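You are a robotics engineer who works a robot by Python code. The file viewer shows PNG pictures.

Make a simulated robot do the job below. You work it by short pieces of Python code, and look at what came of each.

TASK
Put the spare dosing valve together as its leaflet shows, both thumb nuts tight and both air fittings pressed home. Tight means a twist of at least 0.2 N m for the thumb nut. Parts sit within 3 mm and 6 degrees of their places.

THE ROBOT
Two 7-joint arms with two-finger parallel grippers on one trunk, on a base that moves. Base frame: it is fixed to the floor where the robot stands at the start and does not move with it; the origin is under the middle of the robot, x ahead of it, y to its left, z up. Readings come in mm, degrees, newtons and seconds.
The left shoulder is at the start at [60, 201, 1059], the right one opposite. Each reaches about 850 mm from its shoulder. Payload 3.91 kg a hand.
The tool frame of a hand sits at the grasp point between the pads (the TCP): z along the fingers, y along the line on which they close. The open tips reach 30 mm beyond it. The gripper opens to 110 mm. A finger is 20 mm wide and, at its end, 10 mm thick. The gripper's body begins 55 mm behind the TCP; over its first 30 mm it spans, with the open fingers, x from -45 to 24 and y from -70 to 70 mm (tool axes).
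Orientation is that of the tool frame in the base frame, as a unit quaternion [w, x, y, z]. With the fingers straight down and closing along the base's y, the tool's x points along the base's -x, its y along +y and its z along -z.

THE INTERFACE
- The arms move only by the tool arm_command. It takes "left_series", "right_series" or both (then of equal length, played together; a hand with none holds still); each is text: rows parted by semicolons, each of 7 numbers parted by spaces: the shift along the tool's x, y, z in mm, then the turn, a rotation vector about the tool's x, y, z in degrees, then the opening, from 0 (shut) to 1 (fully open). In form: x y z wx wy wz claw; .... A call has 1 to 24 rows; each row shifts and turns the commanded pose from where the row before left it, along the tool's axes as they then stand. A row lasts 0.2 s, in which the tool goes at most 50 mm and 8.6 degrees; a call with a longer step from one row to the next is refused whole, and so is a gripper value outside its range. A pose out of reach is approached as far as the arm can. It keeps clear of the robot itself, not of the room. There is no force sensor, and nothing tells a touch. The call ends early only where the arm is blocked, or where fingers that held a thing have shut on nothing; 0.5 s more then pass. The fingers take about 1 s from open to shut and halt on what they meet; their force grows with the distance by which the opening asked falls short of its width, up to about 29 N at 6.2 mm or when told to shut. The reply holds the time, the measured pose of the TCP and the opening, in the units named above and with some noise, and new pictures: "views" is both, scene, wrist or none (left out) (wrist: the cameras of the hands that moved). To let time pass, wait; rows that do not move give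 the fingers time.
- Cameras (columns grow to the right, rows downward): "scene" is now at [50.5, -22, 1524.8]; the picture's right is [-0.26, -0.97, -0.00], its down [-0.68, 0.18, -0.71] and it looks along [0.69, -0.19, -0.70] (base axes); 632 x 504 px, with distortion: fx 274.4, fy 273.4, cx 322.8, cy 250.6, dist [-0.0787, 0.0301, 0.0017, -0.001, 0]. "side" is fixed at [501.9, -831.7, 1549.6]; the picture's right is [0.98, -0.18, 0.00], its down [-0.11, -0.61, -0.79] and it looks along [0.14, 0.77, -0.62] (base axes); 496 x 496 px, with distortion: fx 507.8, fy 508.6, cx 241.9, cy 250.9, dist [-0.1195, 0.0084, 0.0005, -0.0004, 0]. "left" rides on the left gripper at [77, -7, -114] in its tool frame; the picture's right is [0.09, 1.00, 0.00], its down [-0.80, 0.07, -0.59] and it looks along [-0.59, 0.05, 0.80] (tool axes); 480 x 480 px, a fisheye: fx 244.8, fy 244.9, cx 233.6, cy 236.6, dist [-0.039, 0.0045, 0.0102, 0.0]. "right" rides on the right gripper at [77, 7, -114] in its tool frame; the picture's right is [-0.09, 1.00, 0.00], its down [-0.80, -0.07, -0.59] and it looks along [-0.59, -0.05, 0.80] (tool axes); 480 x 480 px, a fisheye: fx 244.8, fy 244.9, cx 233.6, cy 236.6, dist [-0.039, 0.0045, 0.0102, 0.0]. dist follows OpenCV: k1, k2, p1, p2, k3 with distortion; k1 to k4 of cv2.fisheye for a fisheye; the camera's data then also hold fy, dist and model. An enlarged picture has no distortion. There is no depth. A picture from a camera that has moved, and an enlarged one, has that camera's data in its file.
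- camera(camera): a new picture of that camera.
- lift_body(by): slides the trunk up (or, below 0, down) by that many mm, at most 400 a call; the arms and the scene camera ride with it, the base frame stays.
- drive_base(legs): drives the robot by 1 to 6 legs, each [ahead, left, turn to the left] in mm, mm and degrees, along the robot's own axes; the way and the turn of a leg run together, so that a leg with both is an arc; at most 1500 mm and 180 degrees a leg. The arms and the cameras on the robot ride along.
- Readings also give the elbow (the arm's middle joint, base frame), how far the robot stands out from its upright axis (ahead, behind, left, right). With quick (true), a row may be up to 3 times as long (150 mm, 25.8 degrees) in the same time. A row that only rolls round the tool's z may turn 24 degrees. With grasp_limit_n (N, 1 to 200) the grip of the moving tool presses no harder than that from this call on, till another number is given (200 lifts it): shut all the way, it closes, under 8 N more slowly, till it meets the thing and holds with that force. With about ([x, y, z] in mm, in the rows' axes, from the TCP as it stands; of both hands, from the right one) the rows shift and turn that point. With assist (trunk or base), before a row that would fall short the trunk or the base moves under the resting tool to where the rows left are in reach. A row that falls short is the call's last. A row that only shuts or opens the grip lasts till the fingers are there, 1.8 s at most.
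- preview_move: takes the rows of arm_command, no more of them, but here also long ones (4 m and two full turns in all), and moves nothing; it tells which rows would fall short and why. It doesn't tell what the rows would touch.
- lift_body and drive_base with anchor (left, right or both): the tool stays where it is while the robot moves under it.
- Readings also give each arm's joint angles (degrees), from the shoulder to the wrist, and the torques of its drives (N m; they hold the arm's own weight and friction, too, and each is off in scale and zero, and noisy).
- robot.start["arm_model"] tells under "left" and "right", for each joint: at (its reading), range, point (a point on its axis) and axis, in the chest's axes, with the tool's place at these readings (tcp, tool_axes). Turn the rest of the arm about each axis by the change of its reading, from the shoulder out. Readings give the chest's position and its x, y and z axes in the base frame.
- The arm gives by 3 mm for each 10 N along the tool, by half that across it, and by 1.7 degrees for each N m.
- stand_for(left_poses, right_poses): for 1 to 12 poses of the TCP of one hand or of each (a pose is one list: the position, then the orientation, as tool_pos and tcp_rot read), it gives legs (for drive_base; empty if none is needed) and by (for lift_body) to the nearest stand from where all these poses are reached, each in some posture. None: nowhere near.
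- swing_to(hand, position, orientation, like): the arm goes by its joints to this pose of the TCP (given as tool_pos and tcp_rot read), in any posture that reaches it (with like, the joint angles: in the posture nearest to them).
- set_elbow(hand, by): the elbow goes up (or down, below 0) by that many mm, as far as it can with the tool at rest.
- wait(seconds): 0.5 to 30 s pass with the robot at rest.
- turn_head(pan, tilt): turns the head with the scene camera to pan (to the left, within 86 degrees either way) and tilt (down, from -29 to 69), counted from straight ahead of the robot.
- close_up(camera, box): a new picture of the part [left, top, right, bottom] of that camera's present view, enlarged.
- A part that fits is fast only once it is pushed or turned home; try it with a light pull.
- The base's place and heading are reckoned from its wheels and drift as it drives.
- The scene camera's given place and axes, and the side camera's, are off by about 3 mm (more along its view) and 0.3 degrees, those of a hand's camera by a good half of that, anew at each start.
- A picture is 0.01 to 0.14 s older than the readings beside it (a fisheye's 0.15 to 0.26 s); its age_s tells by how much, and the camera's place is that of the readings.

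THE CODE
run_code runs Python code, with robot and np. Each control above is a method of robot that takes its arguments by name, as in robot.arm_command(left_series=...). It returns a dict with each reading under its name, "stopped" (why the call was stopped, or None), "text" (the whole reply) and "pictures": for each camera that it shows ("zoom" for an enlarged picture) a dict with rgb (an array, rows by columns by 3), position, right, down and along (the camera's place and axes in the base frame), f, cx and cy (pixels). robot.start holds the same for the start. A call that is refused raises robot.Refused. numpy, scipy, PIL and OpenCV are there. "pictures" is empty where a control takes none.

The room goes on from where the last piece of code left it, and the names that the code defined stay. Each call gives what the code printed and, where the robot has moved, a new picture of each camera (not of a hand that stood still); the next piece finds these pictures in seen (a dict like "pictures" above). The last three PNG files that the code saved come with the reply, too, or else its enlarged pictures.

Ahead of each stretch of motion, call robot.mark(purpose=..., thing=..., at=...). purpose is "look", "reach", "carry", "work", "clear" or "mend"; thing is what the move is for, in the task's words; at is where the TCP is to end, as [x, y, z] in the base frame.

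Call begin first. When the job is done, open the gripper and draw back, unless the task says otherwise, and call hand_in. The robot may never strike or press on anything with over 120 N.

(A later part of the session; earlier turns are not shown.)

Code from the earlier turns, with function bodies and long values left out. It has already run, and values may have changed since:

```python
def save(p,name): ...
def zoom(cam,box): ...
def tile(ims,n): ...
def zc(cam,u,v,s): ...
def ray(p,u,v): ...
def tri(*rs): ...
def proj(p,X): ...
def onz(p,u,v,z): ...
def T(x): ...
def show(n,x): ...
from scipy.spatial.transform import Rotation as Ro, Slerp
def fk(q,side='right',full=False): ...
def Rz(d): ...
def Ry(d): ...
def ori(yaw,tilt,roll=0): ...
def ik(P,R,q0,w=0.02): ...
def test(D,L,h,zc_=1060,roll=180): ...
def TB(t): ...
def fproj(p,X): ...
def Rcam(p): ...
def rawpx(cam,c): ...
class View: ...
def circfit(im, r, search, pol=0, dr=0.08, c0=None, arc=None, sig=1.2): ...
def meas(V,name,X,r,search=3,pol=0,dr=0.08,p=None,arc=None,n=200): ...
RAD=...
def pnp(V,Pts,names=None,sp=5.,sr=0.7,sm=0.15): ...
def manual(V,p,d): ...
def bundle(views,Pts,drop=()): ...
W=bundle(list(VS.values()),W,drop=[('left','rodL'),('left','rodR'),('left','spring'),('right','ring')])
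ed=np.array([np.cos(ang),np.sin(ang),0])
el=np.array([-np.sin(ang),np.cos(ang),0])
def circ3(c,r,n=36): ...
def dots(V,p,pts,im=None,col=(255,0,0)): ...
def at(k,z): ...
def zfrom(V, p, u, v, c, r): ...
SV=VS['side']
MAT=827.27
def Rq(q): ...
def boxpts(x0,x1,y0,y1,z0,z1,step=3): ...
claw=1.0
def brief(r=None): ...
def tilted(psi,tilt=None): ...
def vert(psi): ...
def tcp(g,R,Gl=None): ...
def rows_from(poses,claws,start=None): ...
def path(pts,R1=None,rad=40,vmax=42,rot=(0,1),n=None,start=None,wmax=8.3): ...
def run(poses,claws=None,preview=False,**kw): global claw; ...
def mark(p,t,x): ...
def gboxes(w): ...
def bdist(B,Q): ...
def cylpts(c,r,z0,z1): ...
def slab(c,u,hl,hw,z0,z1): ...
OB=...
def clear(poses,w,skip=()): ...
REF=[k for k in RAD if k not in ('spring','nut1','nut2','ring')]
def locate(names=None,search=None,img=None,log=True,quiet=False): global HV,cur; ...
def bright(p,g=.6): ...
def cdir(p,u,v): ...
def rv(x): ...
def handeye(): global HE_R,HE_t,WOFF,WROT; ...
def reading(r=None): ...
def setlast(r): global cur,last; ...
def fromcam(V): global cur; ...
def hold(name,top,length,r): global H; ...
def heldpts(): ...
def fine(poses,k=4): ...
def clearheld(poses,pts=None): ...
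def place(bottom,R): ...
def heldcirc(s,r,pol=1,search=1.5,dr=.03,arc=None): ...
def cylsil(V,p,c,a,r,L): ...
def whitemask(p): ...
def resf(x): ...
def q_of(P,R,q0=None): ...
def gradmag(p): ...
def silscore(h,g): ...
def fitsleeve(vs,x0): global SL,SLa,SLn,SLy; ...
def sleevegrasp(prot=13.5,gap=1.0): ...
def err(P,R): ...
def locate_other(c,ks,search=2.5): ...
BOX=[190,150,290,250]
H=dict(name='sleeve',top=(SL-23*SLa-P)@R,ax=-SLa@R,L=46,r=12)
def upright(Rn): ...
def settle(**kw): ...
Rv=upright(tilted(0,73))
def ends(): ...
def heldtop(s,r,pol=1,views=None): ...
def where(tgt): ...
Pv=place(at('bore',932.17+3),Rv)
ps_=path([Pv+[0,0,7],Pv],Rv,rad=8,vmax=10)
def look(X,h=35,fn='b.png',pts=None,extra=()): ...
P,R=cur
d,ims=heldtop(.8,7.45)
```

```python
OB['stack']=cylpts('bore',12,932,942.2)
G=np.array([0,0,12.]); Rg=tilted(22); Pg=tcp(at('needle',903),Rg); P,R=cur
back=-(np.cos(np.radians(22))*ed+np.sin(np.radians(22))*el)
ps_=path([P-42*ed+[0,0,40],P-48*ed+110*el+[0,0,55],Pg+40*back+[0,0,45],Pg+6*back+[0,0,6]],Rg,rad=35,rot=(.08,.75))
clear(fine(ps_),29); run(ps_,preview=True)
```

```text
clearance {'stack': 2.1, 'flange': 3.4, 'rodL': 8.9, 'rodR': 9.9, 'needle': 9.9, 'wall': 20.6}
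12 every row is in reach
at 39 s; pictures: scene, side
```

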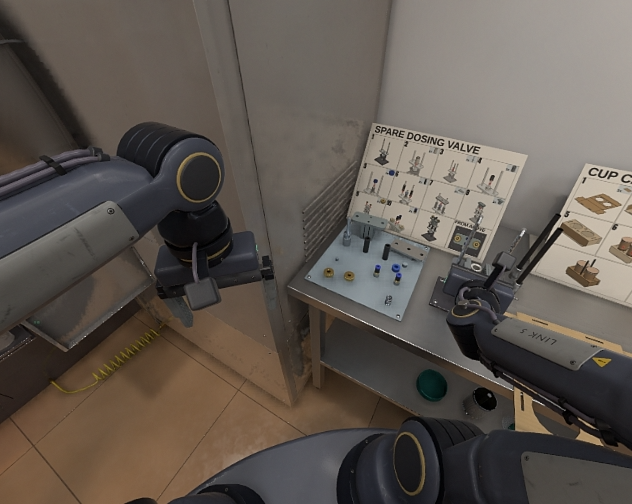

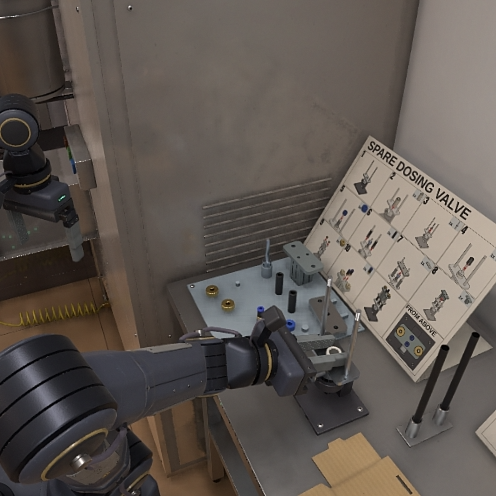

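```python
ps_=path([P-42*ed+[0,0,45],P-48*ed+110*el+[0,0,55],Pg+40*back+[0,0,45],Pg+9*back+[0,0,10]],Rg,rad=35,rot=(.1,.75),vmax=32)
mark('reach','needle',Pg); run(ps_)
V=settle(search=3,img='a.png'); err(*ps_[-1])
Y,rr,sc,im=meas(SV,'slv',at('bore',941.37),7.45,search=2,pol=1,dr=.03); print('sleeve off centre',T(Y-at('bore',941.37))); W['slv']=Y; RAD['slv']=(7.45,1)
save(tile([bright(V.shot(at('needle',903),30)),SV.shot(W['slv'],30)],2),'b.png')
```

```text
t 42.2 stopped None pos [697.4, -36.3, 920.8] w 29.3 q [8.4, 27.1, 24.8, 89.5, -61.9, 54.4, -118.2] tau [-4.36, -9.56, 3.68, -4.01, -0.58, -0.35, 0.01] chest z 908.0 elbow [ 469. -498. 1183.]
  off target [ 0.16  1.59 -1.56]
  locate 9 pts, worst 0.13 dropped [] minus reading [-2.31 -0.53  2.43] [-0.04  0.   -0.18]
  pose error [1.15 0.92 0.47] [-0.13  0.09 -0.14]
sleeve off centre [ 0.09 -0.1   0.  ]
at 43 s; pictures: scene, right, side, a.png, b.png
```

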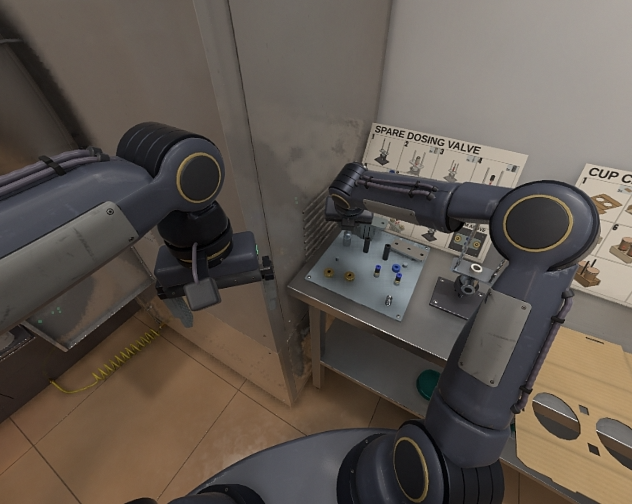

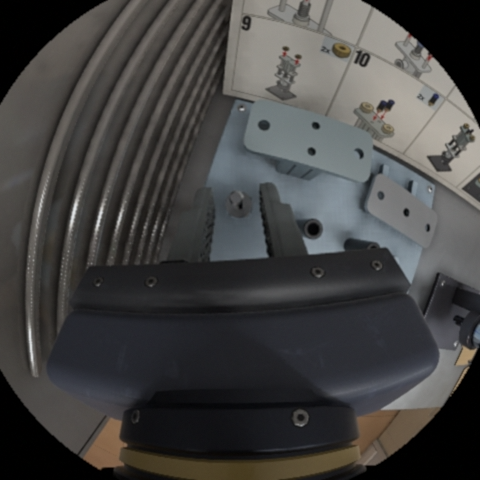

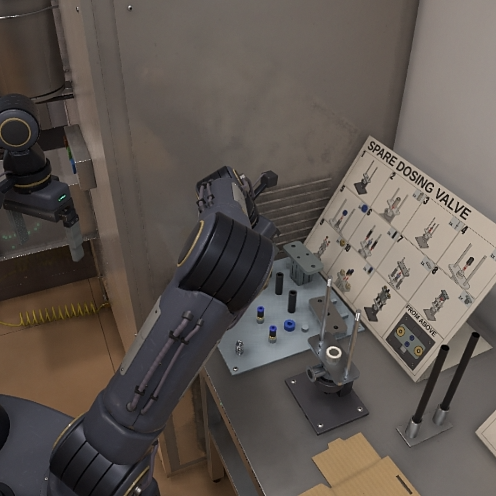

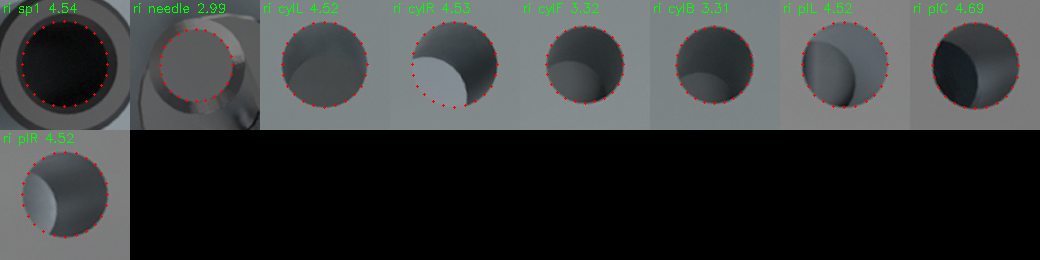

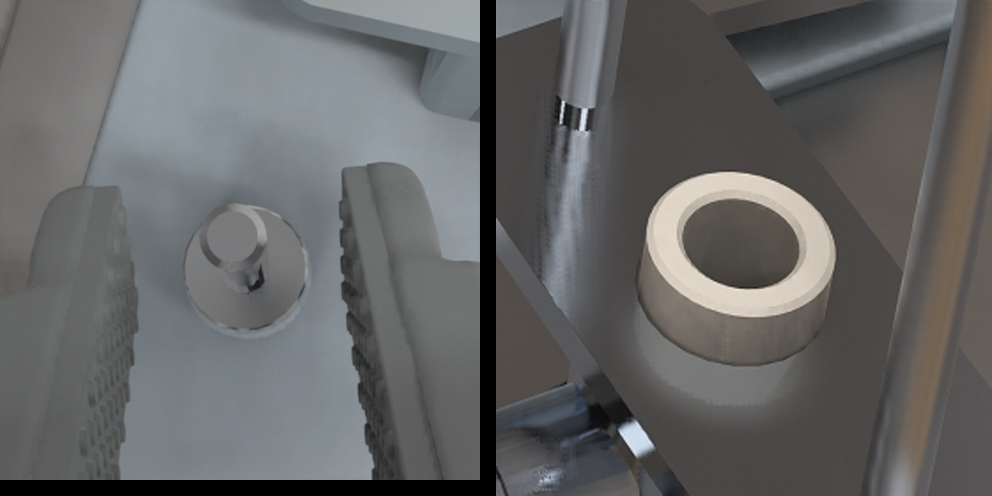

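```python
REF.remove('needle')
def grasp(Pg,Rg,wpre,force=12,vmax=8):
    ps=path([Pg],Rg,vmax=vmax); clear(fine(ps),wpre)
    run(ps+[ps[-1]],[wpre/110]*len(ps)+[0.0],grasp_limit_n=force)
grasp(Pg,Rg,18)
V=settle(search=2.5); err(Pg,Rg)
Y,rr,sc,i1=meas(V,'held',W['needle'],3,search=1.5,dr=.03); print(T(Y-W['needle']),rr)
Y2,rr,sc,i2=meas(V,'held',at('needle',871.2),10.5,search=1.5,dr=.06,arc=np.r_[60:120:3,220:320:3]); print(T(Y2-W['needle']),rr)
hold('needle',Y,Y[2]-MAT,7); print(H)
ref0=zoom('right',BOX); save(tile([bright(ref0),i1,i2],3),'b.png')
Rv=upright(tilted(0)); Pv=place(at('slv',942.17+4),Rv); P=cur[0]
ps_=path([P+[0,0,125],Pv-50*ed+35*el+[0,0,12],Pv-28*ed+[0,0,8],Pv+[0,0,6],Pv],Rv,rad=60,rot=(.2,.75),vmax=34)
clear(fine(ps_),9); clearheld(ps_); run(ps_,preview=True); print([T(p-P).round(1) for p,_ in ps_[:4]])
```

```text
clearance {'needle': 4.6, 'cyl': 18.0, 'wall': 18.0, 'ncup': 25.5, 'sp1': 33.7, 'mat': 55.2}
t 44.5 stopped None pos [706.6, -33.8, 912.3] w 7.7 q [8.8, 28.4, 24.0, 89.3, -62.9, 52.9, -117.8] tau [-4.69, -9.39, 3.8, -4.23, -0.53, -0.14, 0.01] chest z 908.0 elbow [ 476. -494. 1178.]
  off target [ 1.31 -1.17 -0.08]
  locate 8 pts, worst 0.13 dropped [] minus reading [-4.36  0.42  0.68] [ 0.03 -0.02 -0.12]
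  pose error [ 0.09 -0.73 -0.09] [-0.05 -0.03 -0.1 ]
[ 0.08 -0.69  0.  ] 2.9979548942805225
[  0.3   -1.18 -55.02] 10.393201712374788
{'name': 'needle', 'top': array([12.71, -0.05, -7.54]), 'ax': array([ 0.54,  0.  , -0.84]), 'L': np.float64(98.95482240698709), 'r': 7}
  clearance {'rodR': 12.4, 'rodL': 12.7, 'wall': 18.5, 'cyl': 19.9, 'ncup': 28.3, 'sp1': 38.1}
  load clearance {'ncup': 3.9, 'stack': 6.3, 'flange': 14.0, 'rodR': 26.9, 'rodL': 27.1}
16 every row is in reach
[array([ 0. ,  0. , 11.6]), array([ 0. ,  0. , 36.1]), array([-0. , -0.1, 69.2]), array([ -2.4,  -7.8, 101.1])]
at 45 s; pictures: scene, right, side, b.png
```

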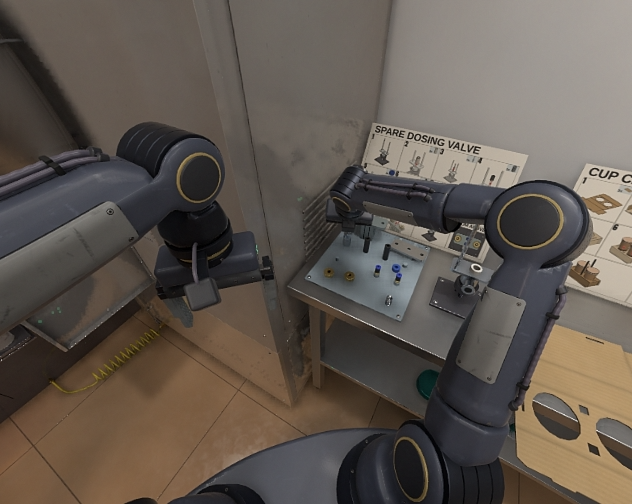

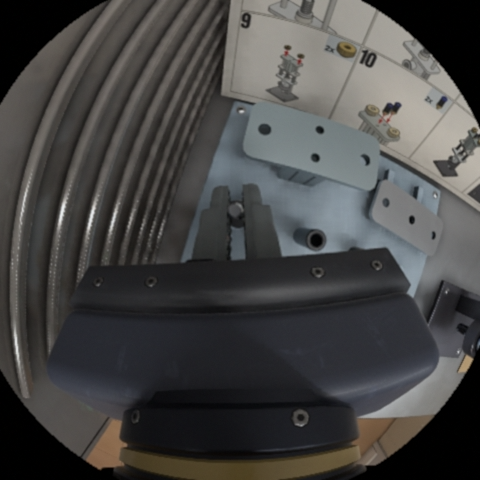

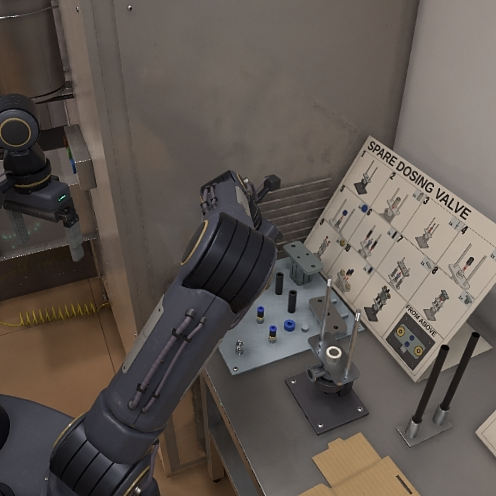

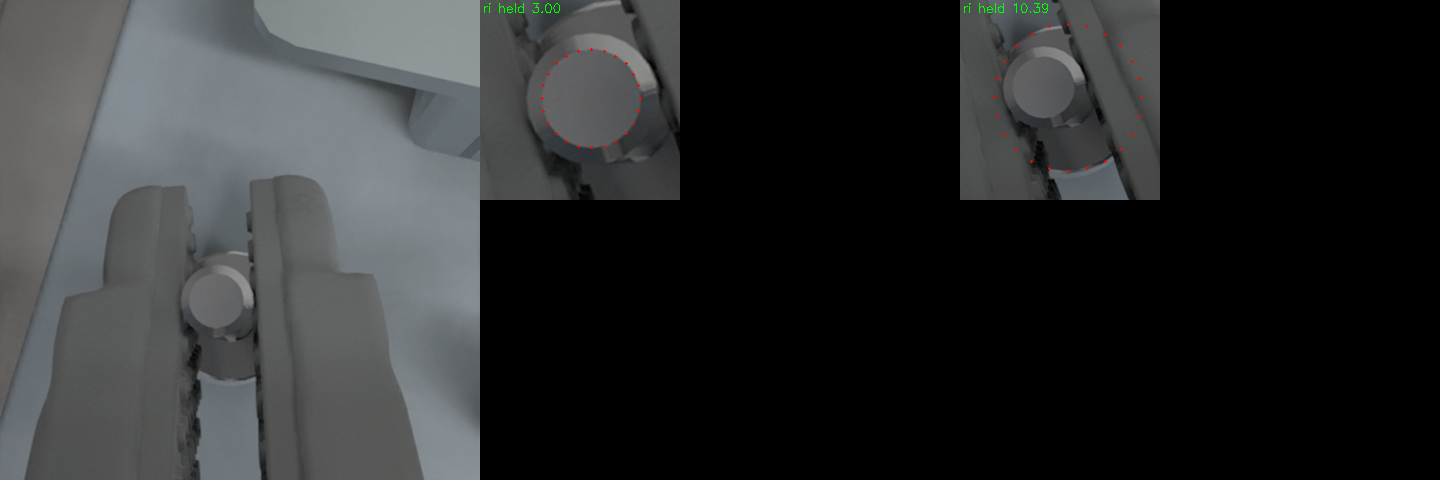

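```python
def gentle(ps,steps=(3,9,18,30)):
    P,R=cur; rest=[x for x in ps]; 
    while np.linalg.norm(rest[0][0]-P)<steps[-1]+12: rest.pop(0)
    out=[(P+[0,0,s],R) for s in steps]
    if np.linalg.norm(rest[0][0]-out[-1][0])>30: out.append(((out[-1][0]*.58+rest[0][0]*.42),R@Ro.from_rotvec(.42*Ro.from_matrix(R.T@rest[0][1]).as_rotvec()).as_matrix()))
    return out+rest
ps_=gentle(ps_)
mark('carry','needle',Pv-[0,0,44]); run(ps_)
V=settle(search=3,img='a.png'); where(at('slv',942.17))
P,R=cur; pts=np.vstack([circ3(P+R@(H['top']-H['ax']*s),r,20) for s,r in [(0,3),(55,10.4),(H['L'],7)]])
look(at('slv',975),45,pts=pts,extra=[bright(ref0),bright(zoom('right',BOX))])
```

```text
t 49.2 stopped None pos [731.0, -358.2, 1029.8] w 7.3 q [20.3, -18.7, 3.1, 106.5, -35.3, 57.1, -147.2] tau [-1.2, -2.64, 2.91, -4.89, -0.45, -0.62, 0.07] chest z 908.2 elbow [ 256. -643. 1221.]
  off target [ 0.81 -1.21 -1.45]
  locate 14 pts, worst 0.18 dropped [] minus reading [-4.52 -0.08  0.59] [ 0.03  0.07 -0.29]
  bottom minus target [-0.15 -0.6   2.62] lean deg [-0.12 -0.29]
at 50 s; pictures: scene, right, side, a.png, b.png
```

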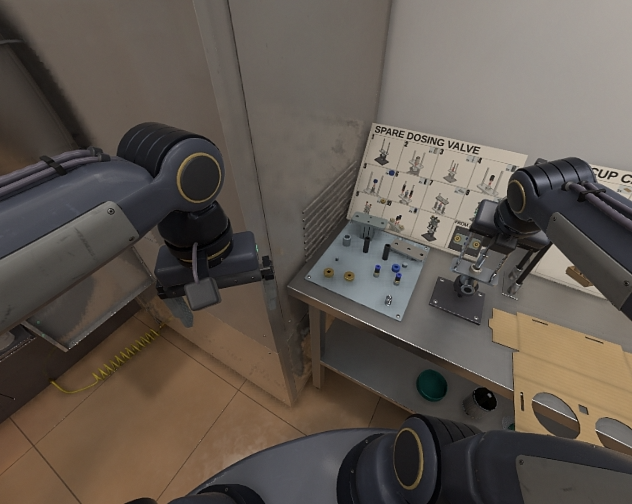

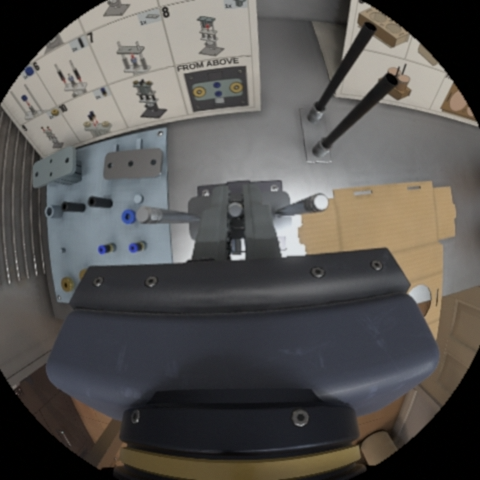

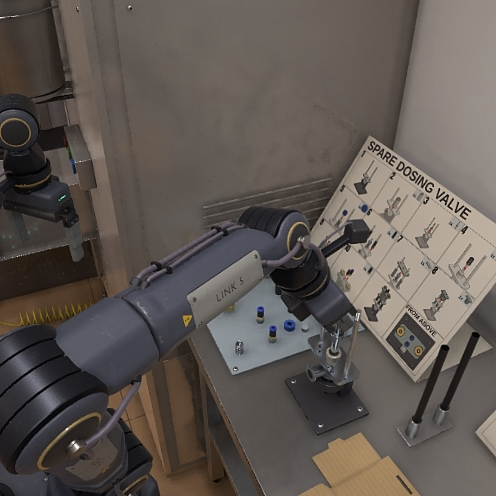

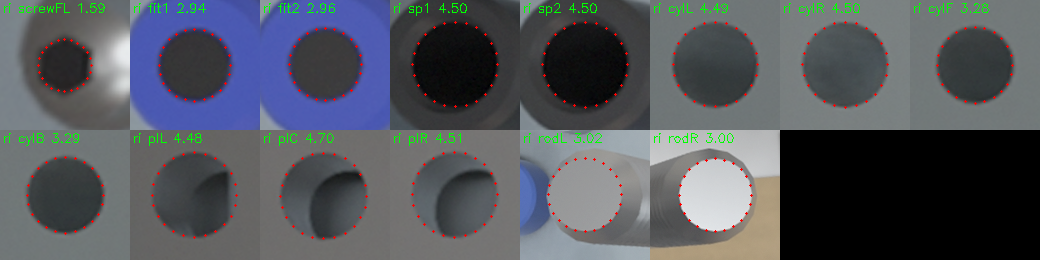

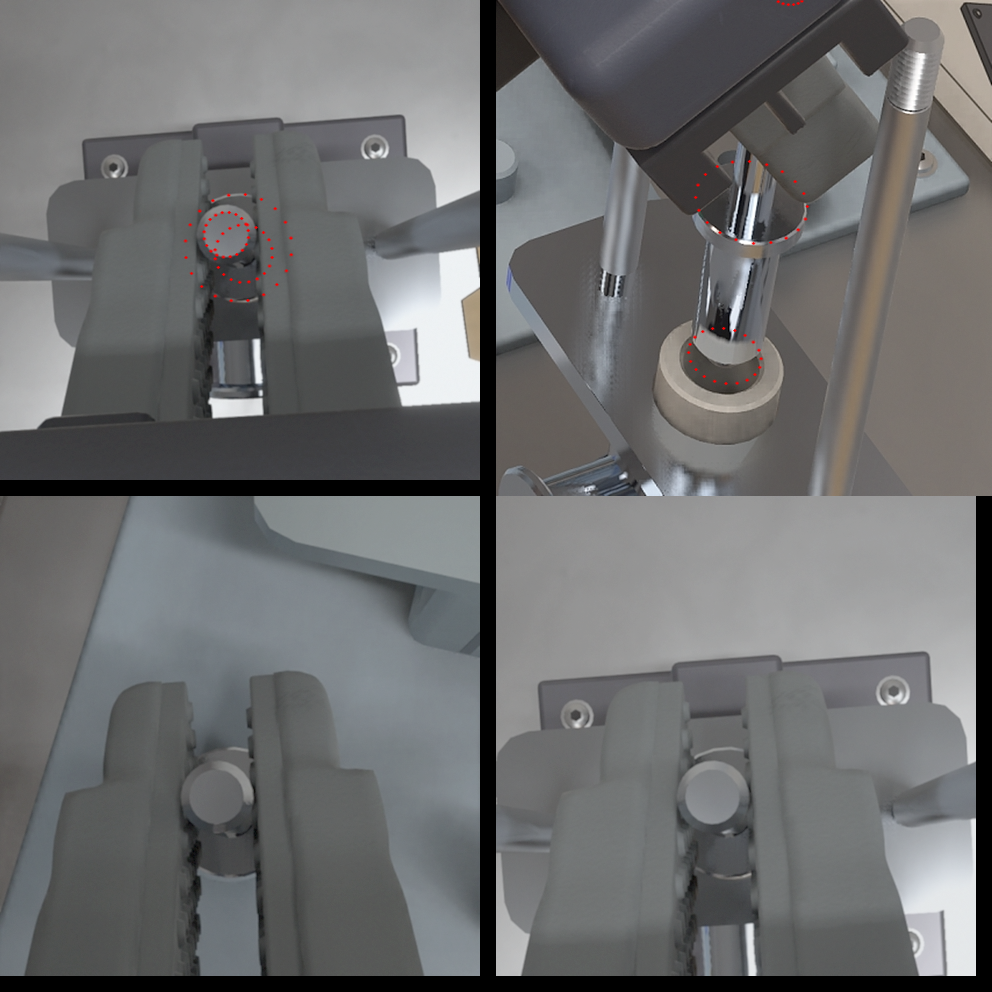

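```python
for k,f in (('bsBL','bsFL'),('bsBR','bsFR')):
    X=W[f]+76*ed; Y,rr,sc,im=meas(V,k,X,1.63,search=3,pol=1,dr=.03); print(k,T(Y-X),rr); W[k]=X; RAD[k]=(1.63,1); REF.append(k)
P1=place(at('slv',942.17-1),Rv); P2=place(at('slv',942.17+.5-(H['L']-58)),Rv)
ps_=[(P1,Rv)]+path([P2],Rv,vmax=9,start=(P1,Rv)); clear(fine(ps_),16)
run(ps_); V=settle(search=3); where(at('slv',942.17-(H['L']-58)))
P,R=cur; pts=np.vstack([circ3(P+R@(H['top']-H['ax']*s),r,20) for s,r in [(0,3),(55,10.4)]])
look(at('slv',955),30,pts=pts)
```

```text
bsBL [0.03 0.02 0.  ] 1.571833208890799
bsBR [ 0.05 -0.02  0.  ] 1.5916208024180705
  clearance {'rodR': 8.1, 'rodL': 9.2, 'stack': 14.6, 'flange': 24.6, 'port': 45.4, 'straws': 119.6}
t 51.6 stopped None pos [731.8, -357.8, 987.0] w 7.3 q [21.5, -17.4, 1.7, 113.1, -38.3, 49.4, -143.7] tau [-1.35, -2.54, 1.95, -4.91, -0.48, -0.54, 0.03] chest z 908.2 elbow [ 261. -637. 1224.]
  off target [ 1.6  -0.96  0.21]
  locate 16 pts, worst 0.19 dropped [] minus reading [-5.04  0.48  1.15] [-0.    0.11 -0.23]
  bottom minus target [ 0.63 -0.55  1.24] lean deg [-0.17  0.09]
at 52 s; pictures: scene, right, side, b.png
```

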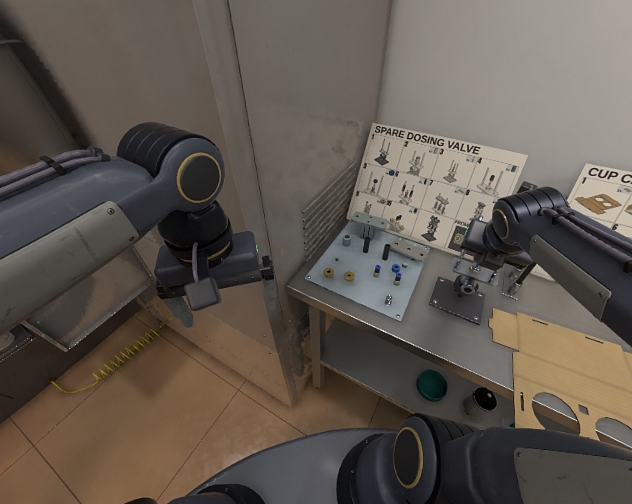

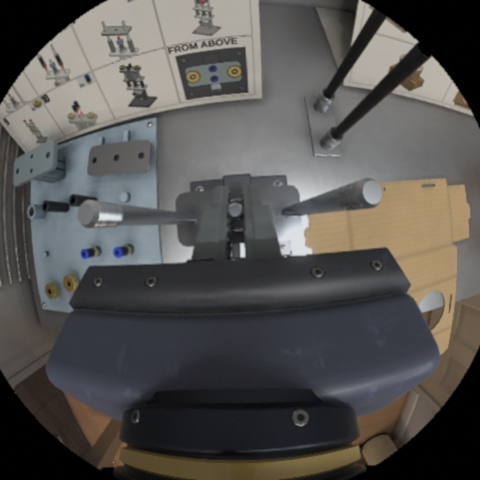

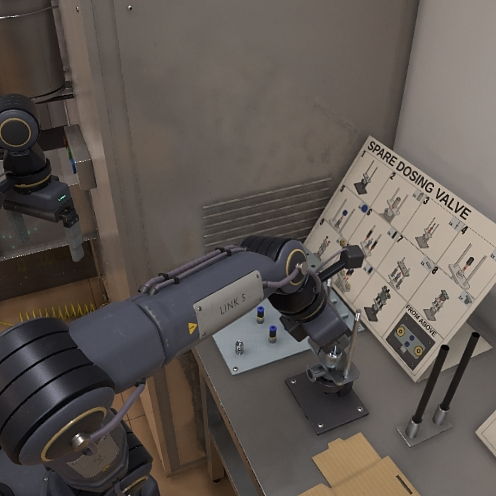

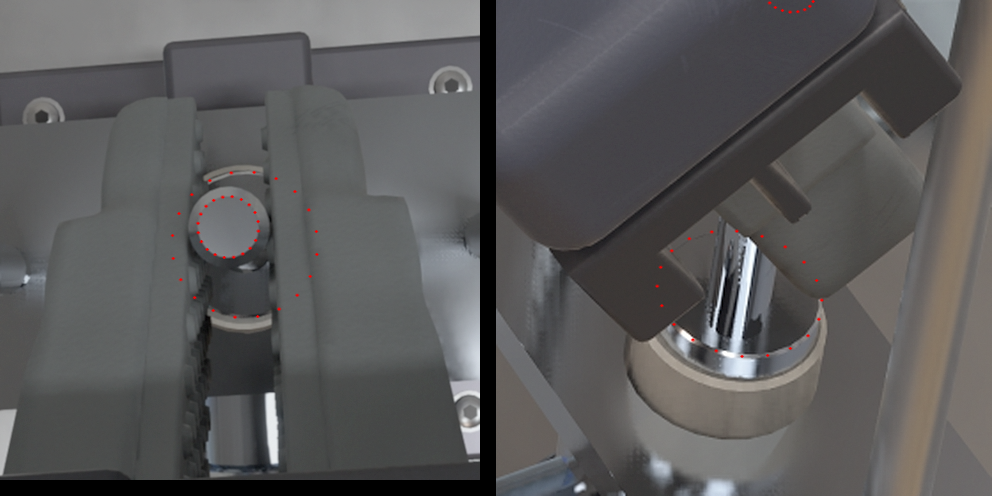

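```python
OB['stack']=np.vstack([cylpts('bore',12,932,942.2),cylpts('bore',10.5,942,945.2)]); OB['stem']=cylpts('bore',4,945,1000.2)
P,R=cur
G=np.array([0,0,17.4]); Rg=tilted(0); Pg=tcp(at('spring',845.8),Rg)
ps_=path([P-50*ed+[0,0,14],Pg+[0,0,100]-30*el+10*ed,Pg+[0,0,45],Pg+[0,0,14]],Rg,rad=25,vmax=32)
clear(fine(ps_),22)
mark('clear','needle',P-50*ed); run([cur],22/110)
mark('reach','spring',Pg); cur=(P,R); run(ps_,[22/110]*3+[28/110]*(len(ps_)-3))
V=settle(search=3,img='a.png'); err(*ps_[-1])
Y,rr,sc,i1=meas(V,'spring',at('spring',850.3),7.5,search=1.5,dr=.05); print(T(Y-W['spring']),rr)
CV=locate_other('scene',['bsFL','bsFR','rodL','rodR','screwFL','bsBR','slv'],3)
rs=[]; ims=[]
for Vv in (SV,CV):
    Z,rr,sc,im=meas(Vv,'stem',at('bore',1000.2),3,search=2.5,dr=.03); rs.append((Vv.o,Vv.obs.pop('stem')@Vv.R)); ims.append(im)
Z,e=tri(*rs); print('needle top',T(Z-at('bore',0)),e)
p=V.shot(at('spring',845),22)
save(tile([dots(V,p,np.vstack([circ3(Y,7.5),circ3(at(Y,MAT+1),5.7)]),im=bright(p)),SV.shot(at('bore',965),40),tile([i1]+ims,2)],3),'b.png')
```

```text
clearance {'spring': 3.4, 'rodR': 5.4, 'stem': 6.4, 'rodL': 6.6, 'stack': 13.0, 'mat': 16.5}
t 53.0 stopped None pos [731.6, -357.7, 986.8] w 22.3 q [21.5, -17.3, 1.7, 113.0, -38.3, 49.4, -143.6] tau [-1.63, -2.88, 2.56, -4.6, -0.41, -0.4, 0.07] chest z 908.2 elbow [ 261. -637. 1224.]
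  off target [ 1.05 -0.4  -0.72]
t 55.6 stopped None pos [600.2, -230.5, 872.4] w 28.0 q [21.9, 2.4, 37.1, 131.4, -66.4, 53.8, -79.7] tau [-2.87, -3.96, 1.9, -3.39, -0.59, -0.01, 0.06] chest z 908.6 elbow [ 368. -594. 1222.]
  off target [-0.47  1.14 -1.14]
  locate 8 pts, worst 0.03 dropped [] minus reading [-2.9   0.69  1.68] [-0.    0.04 -0.15]
  pose error [-0.09  1.52 -0.12] [0.04 0.21 0.05]
[ 0.1  -0.58 -0.36] 7.005852192831474
scene [-1.12 -1.55 -1.49  0.09 -0.18  0.13] {'bsFL': 0.7, 'bsFR': 0.34, 'rodL': 0.02, 'rodR': 0.04, 'screwFL': 0.03, 'bsBR': 0.34, 'slv': 0.3}
needle top [   0.91   -0.47 1001.21] [0.06, 0.06]
at 56 s; pictures: scene, right, side, a.png, b.png
```

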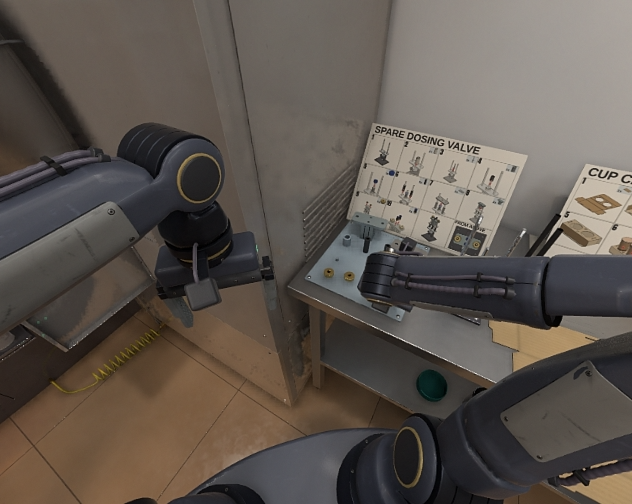

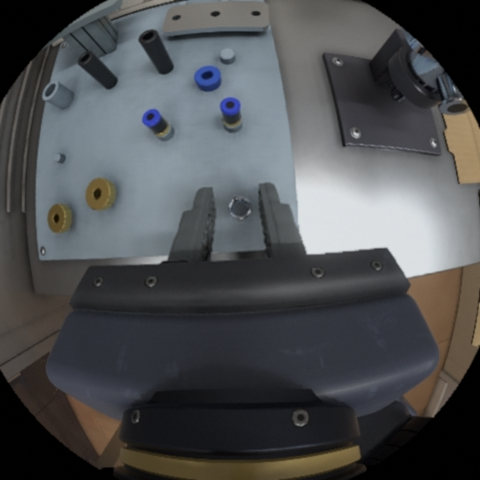

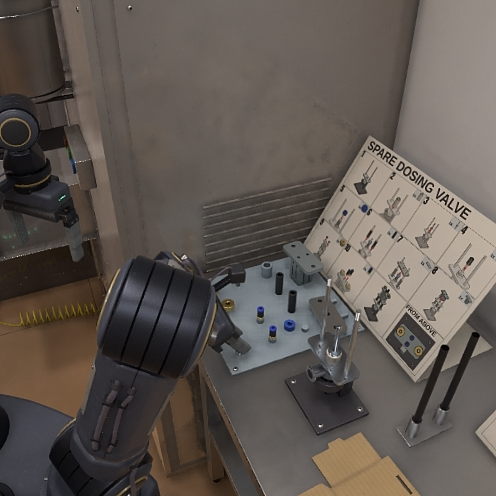

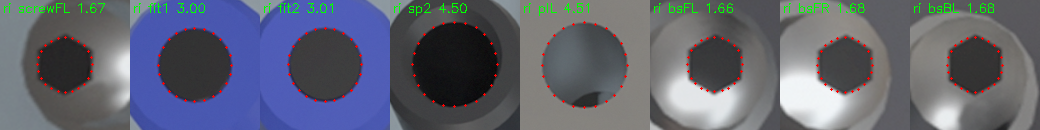

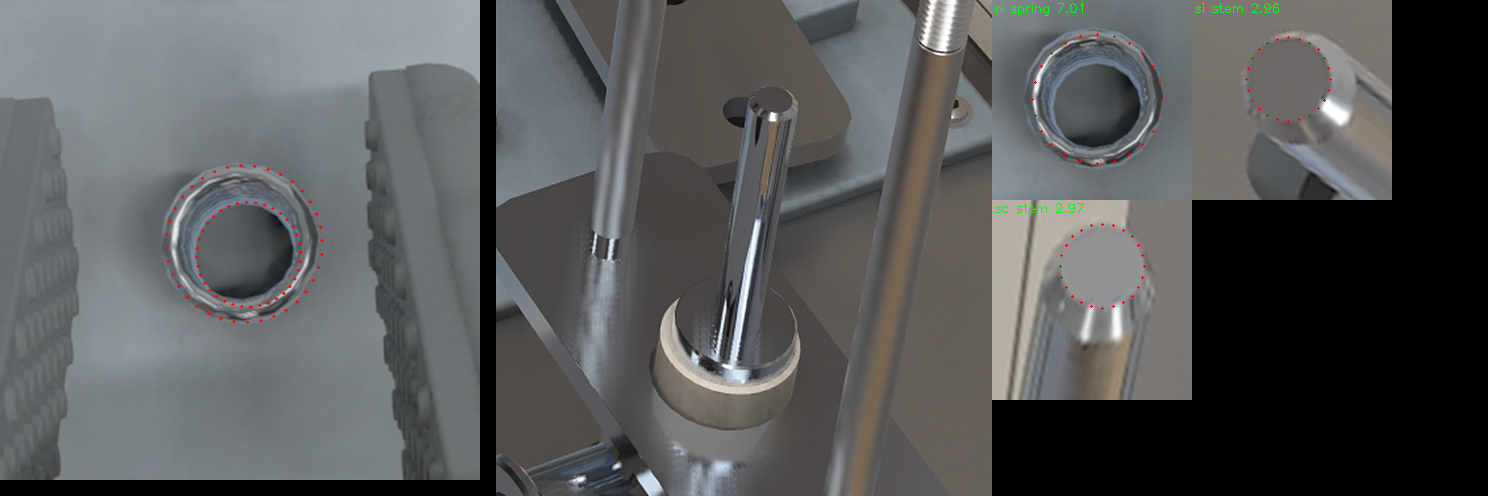

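```python
W['stem']=Z; RAD['stem']=(3,0); OB['stem']=cylpts('stem',4,945,1001.2); OB['stack']=np.vstack([cylpts('bore',12,932,942.2),cylpts('bore',10.5,942,946.2)])
W['spring']=at(Y+0.25*el,MAT+24); Pg=tcp(at('spring',845.6),Rg)
grasp(Pg,Rg,22,force=10)
V=settle(search=2.5); err(Pg,Rg)
Y,rr,sc,i1=meas(V,'held',at('spring',850.3),7.5,search=1.5,dr=.01); print(T(Y-W['spring']),rr)
hold('spring',at(Y,MAT+24),24,7.5); print(H)
ref0=zoom('right',BOX); p=V.shot(at('spring',845),18); save(tile([bright(ref0),dots(V,p,ends(),im=bright(p)),i1],3),'b.png')
Rv=upright(tilted(0)); Pv=place(at('stem',1001.2+4),Rv); P=cur[0]
ps_=gentle(path([P+[0,0,70],Pv-50*ed+25*el+[0,0,10],Pv-28*ed+[0,0,8],Pv+[0,0,6],Pv],Rv,rad=45,vmax=34),(5,17))
clear(fine(ps_),15); clearheld(ps_); run(ps_,preview=True)
```

```text
clearance {'spring': 2.0, 'mat': 2.3, 'fit2': 46.5, 'fit1': 55.7, 'nut2': 75.7, 'ring': 87.2}
t 58.5 stopped None pos [601.7, -232.4, 860.0] w 14.7 q [22.2, 3.8, 36.2, 133.2, -70.0, 52.4, -76.3] tau [-2.45, -3.86, 1.55, -3.04, -0.35, 0.04, 0.03] chest z 908.6 elbow [ 374. -590. 1224.]
  off target [ 0.5  -0.68  0.66]
  locate 7 pts, worst 0.03 dropped [] minus reading [-3.76 -0.43  0.81] [ 0.03  0.02 -0.23]
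  pose error [ 0.36 -1.39  0.61] [0.14 0.07 0.11]
[ 0.07 -1.29 -0.97] 7.535230990714758
{'name': 'spring', 'top': array([ 2.53, -0.05, 13.  ]), 'ax': array([ 0.54, -0.  , -0.84]), 'L': 24, 'r': 7.5}
  clearance {'mat': 4.1, 'stem': 7.8, 'rodR': 9.0, 'rodL': 10.1, 'fit2': 45.6, 'flange': 55.8}
  load clearance {'stem': 5.3, 'rodR': 26.1, 'rodL': 27.0, 'fit2': 53.3, 'flange': 58.0}
12 every row is in reach
at 59 s; pictures: scene, right, side, b.png
```

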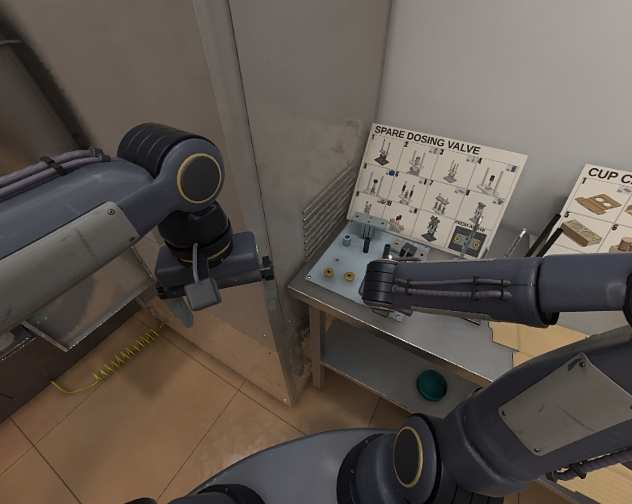

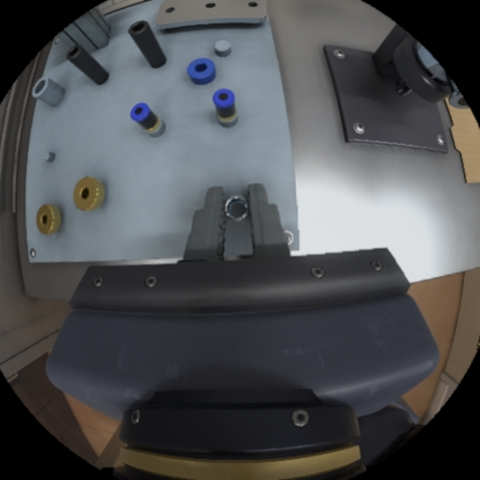

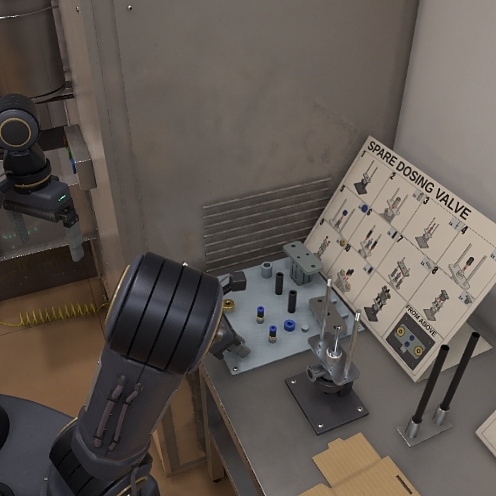

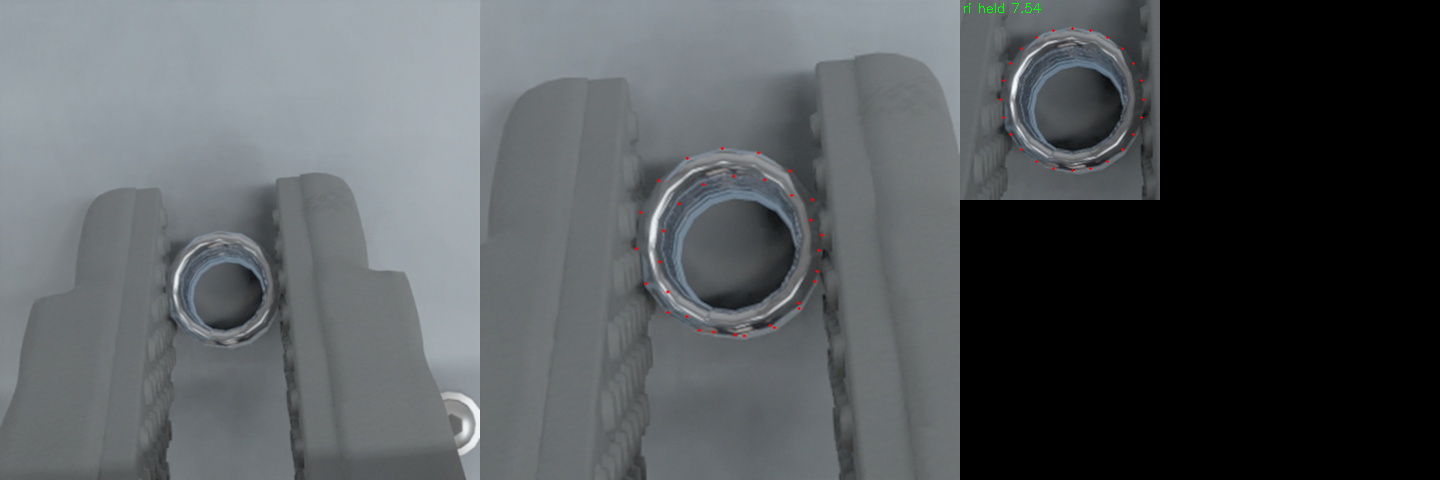

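```python
CMD=(cur[0].copy(),cur[1].copy()); CLOG=[]
def run(poses,claws=None,preview=False,**kw):
    global claw,CMD
    if claws is None: claws=claw
    if np.isscalar(claws): claws=[claws]*len(poses)
    rows=rows_from(poses,claws)
    if preview: print(len(rows),robot.preview_move(right_series='; '.join(rows[:24]))['text']); return
    P,R=cur; CMD=(CMD[0]+CMD[1]@R.T@(poses[-1][0]-P),CMD[1]@R.T@poses[-1][1])
    for i in range(0,len(rows),24):
        r=robot.arm_command(right_series='; '.join(rows[i:i+24]),**kw); setlast(r); claw=claws[min(i+23,len(rows)-1)]
        if r['stopped']: print(r['text']); CMD=cur; break
    brief()
    return r
def settle(**kw):
    setlast(robot.wait(seconds=0.5)); V=locate(**kw)
    e=np.r_[T(cur[0]-CMD[0]),T(np.degrees(Ro.from_matrix(cur[1]@CMD[1].T).as_rotvec()))]; CLOG.append(e); print('  actual minus commanded',e); return V
Pv=place(at('stem',1001.2+3.5),Rv)
ps_=gentle(path([P+[0,0,70],Pv-50*ed+25*el+[0,0,14],Pv-28*ed+[0,0,14],Pv+[0,0,11],Pv],Rv,rad=45,vmax=30),(5,17))
mark('carry','spring',Pv-[0,0,58]); run(ps_)
V=settle(search=3); where(W['stem'])
Z,rr,sc,i1=meas(V,'stem',W['stem'],3,search=1.5,dr=.03); print('stem by hand cam',T(Z-W['stem']),rr)
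look(W['stem']+[0,0,10],20,extra=[bright(zoom('right',BOX)),i1])
```

```text
t 62.1 stopped None pos [728.0, -357.9, 1037.3] w 14.7 q [21.0, -18.9, 4.8, 105.4, -35.3, 59.0, -146.8] tau [-1.24, -2.67, 2.72, -4.68, -0.44, -0.54, 0.07] chest z 908.0 elbow [ 256. -641. 1220.]
  locate 15 pts, worst 0.18 dropped [] minus reading [-4.48  0.33  0.93] [-0.09  0.11 -0.21]
  actual minus commanded [-1.25  0.63  0.19 -0.37 -0.11 -0.29]
  bottom minus target [-1.19  0.37  3.7 ] lean deg [-0.1   0.37]
stem by hand cam [-0.02 -0.02  0.  ] 2.9959943406096983
at 63 s; pictures: scene, right, side, b.png
```

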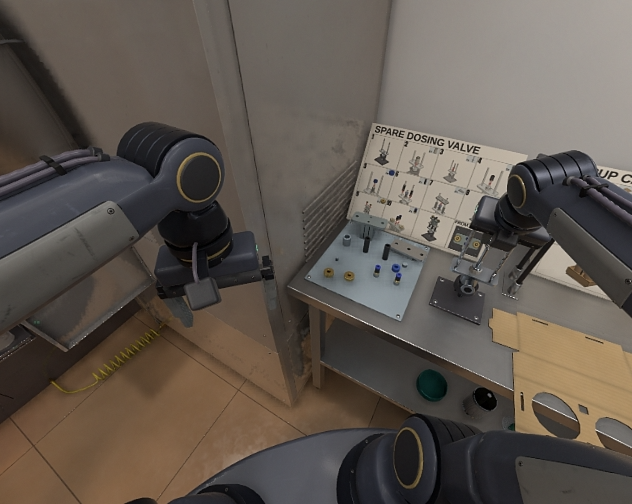

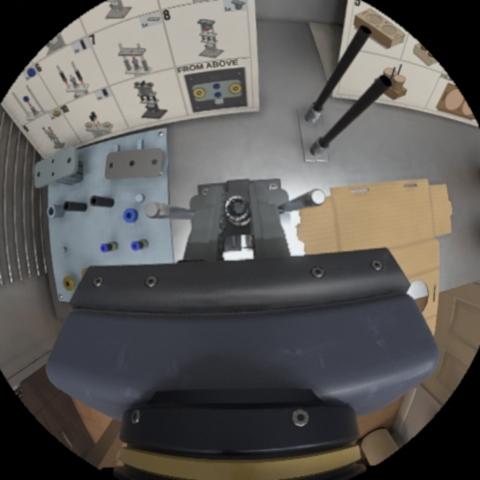

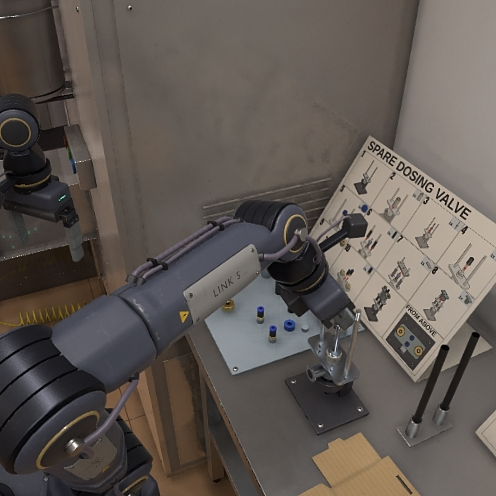

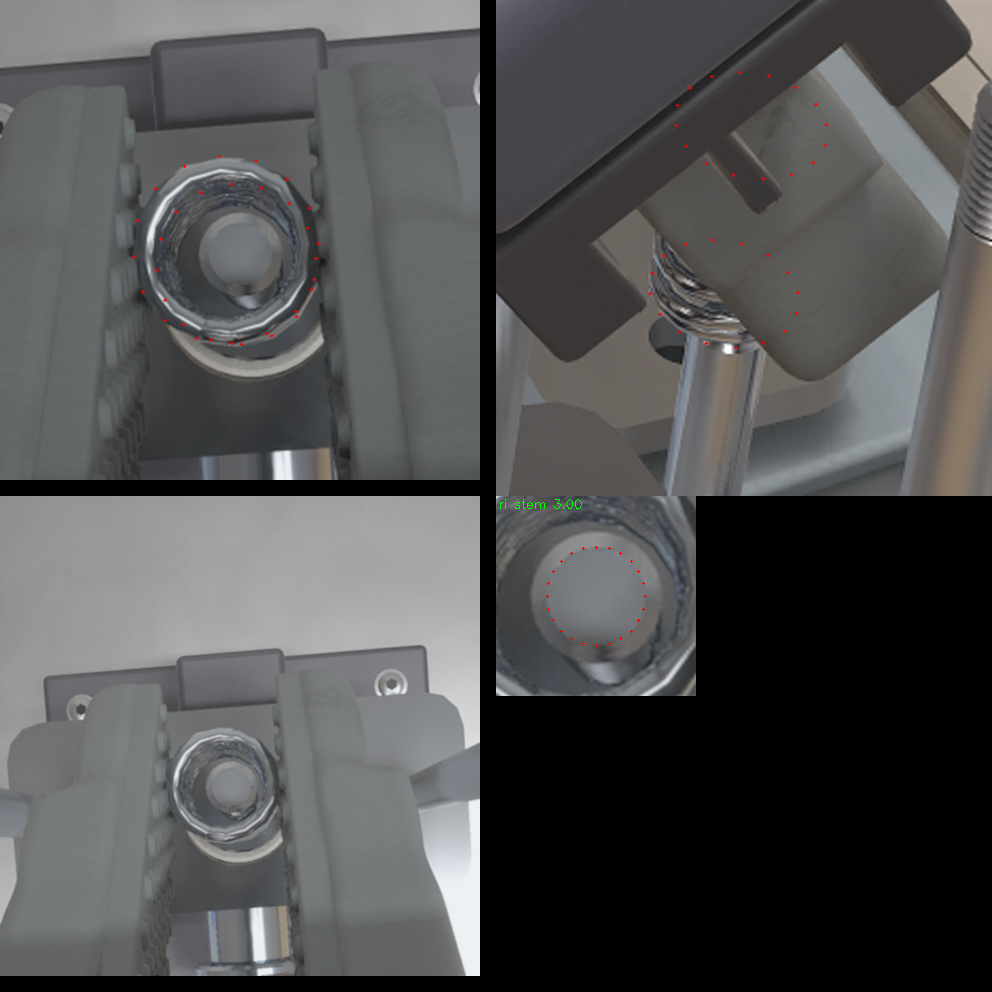

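```python
P1=place(W['stem']-0.25*ed+[0,0,0.5],Rv); P2=place(at((W['stem']+W['slv'])/2,946.9),Rv)
ps_=[(P1,Rv)]+path([P2],Rv,vmax=12,start=(P1,Rv)); clear(fine(ps_),21)
run(ps_); V=settle(search=3); where(at('slv',946.2))
look(at('slv',965),25)
```

```text
clearance {'stack': 3.7, 'rodR': 6.0, 'stem': 6.4, 'rodL': 6.6, 'flange': 17.6, 'port': 39.5}
t 64.4 stopped None pos [729.2, -358.7, 979.8] w 14.7 q [22.1, -17.6, 1.7, 114.3, -37.8, 48.3, -143.9] tau [-1.31, -2.55, 2.06, -4.72, -0.39, -0.52, 0.06] chest z 908.0 elbow [ 262. -636. 1225.]
  locate 15 pts, worst 0.18 dropped ['sp2'] minus reading [-5.3   0.95  0.98] [ 0.1  -0.03 -0.26]
  actual minus commanded [-1.64  0.06  0.84 -0.31  0.07 -0.1 ]
  bottom minus target [-0.18 -0.31  1.32] lean deg [ 0.18 -0.06]
at 65 s; pictures: scene, right, side, b.png
```

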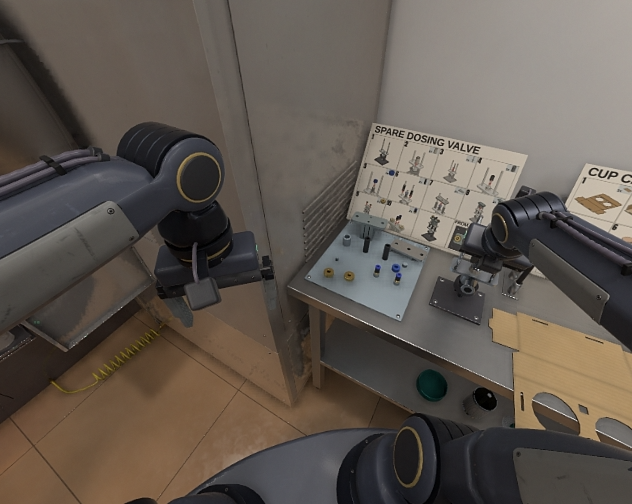

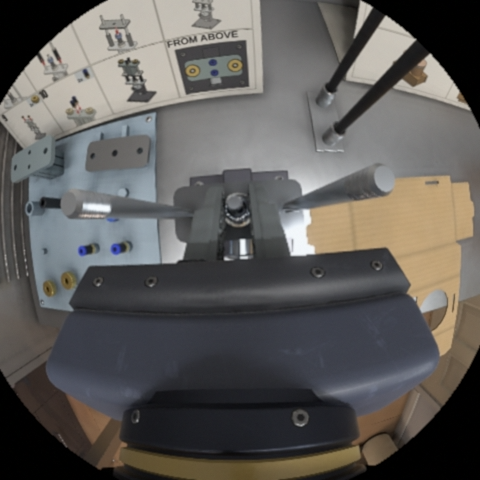

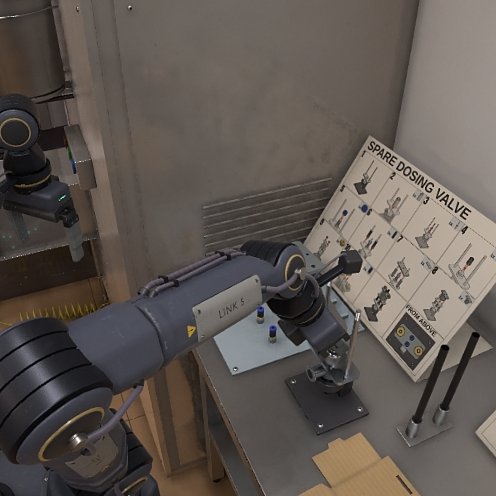

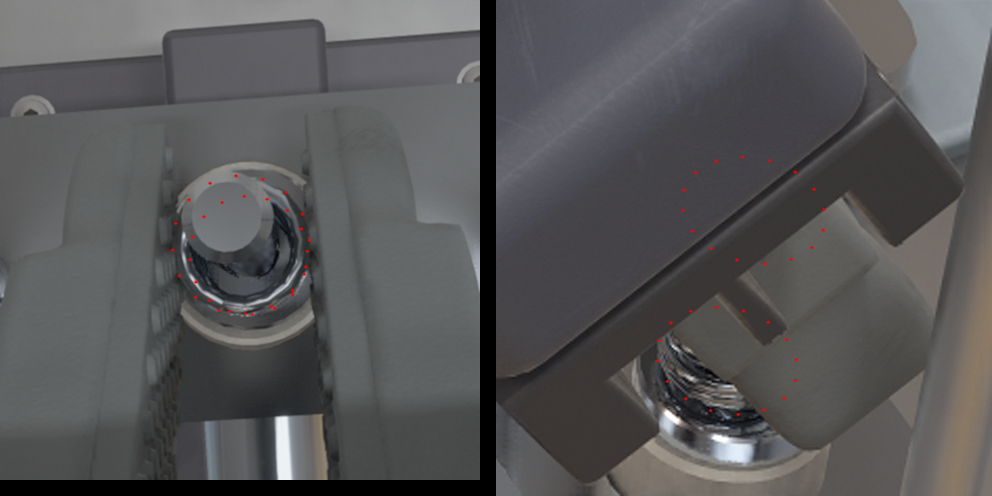

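```python
OB['stack']=np.vstack([OB['stack'],cylpts('bore',8,946,970.2)])
def release(w,thing):
    global cur
    c=cur; mark('clear',thing,c[0]); run([c],w/110); cur=c
P,R=cur
Rg=tilted(-15,0); Pg=at('ring',MAT+31.0)
ps_=path([P-52*ed+[0,0,14],P-52*ed+80*el+[0,0,10],Pg+[0,0,95]-10*ed,Pg+[0,0,50],Pg+[0,0,14]],Rg,rad=28,vmax=32,rot=(.3,.8))
clear(fine(ps_),[22]*12+[30]*(len(ps_)*4-12)); run(ps_,preview=True)
print(q_of(at('stem',1030),Rg))
```

```text
clearance {'stack': 2.6, 'ring': 5.0, 'sp2': 5.3, 'rodR': 5.5, 'rodL': 6.6, 'stem': 7.0}
12 every row is in reach
(array([  33.,   -0.,   10.,   80.,  -18.,   92., -145.]), np.float64(0.0))
at 65 s; pictures: scene, side
```

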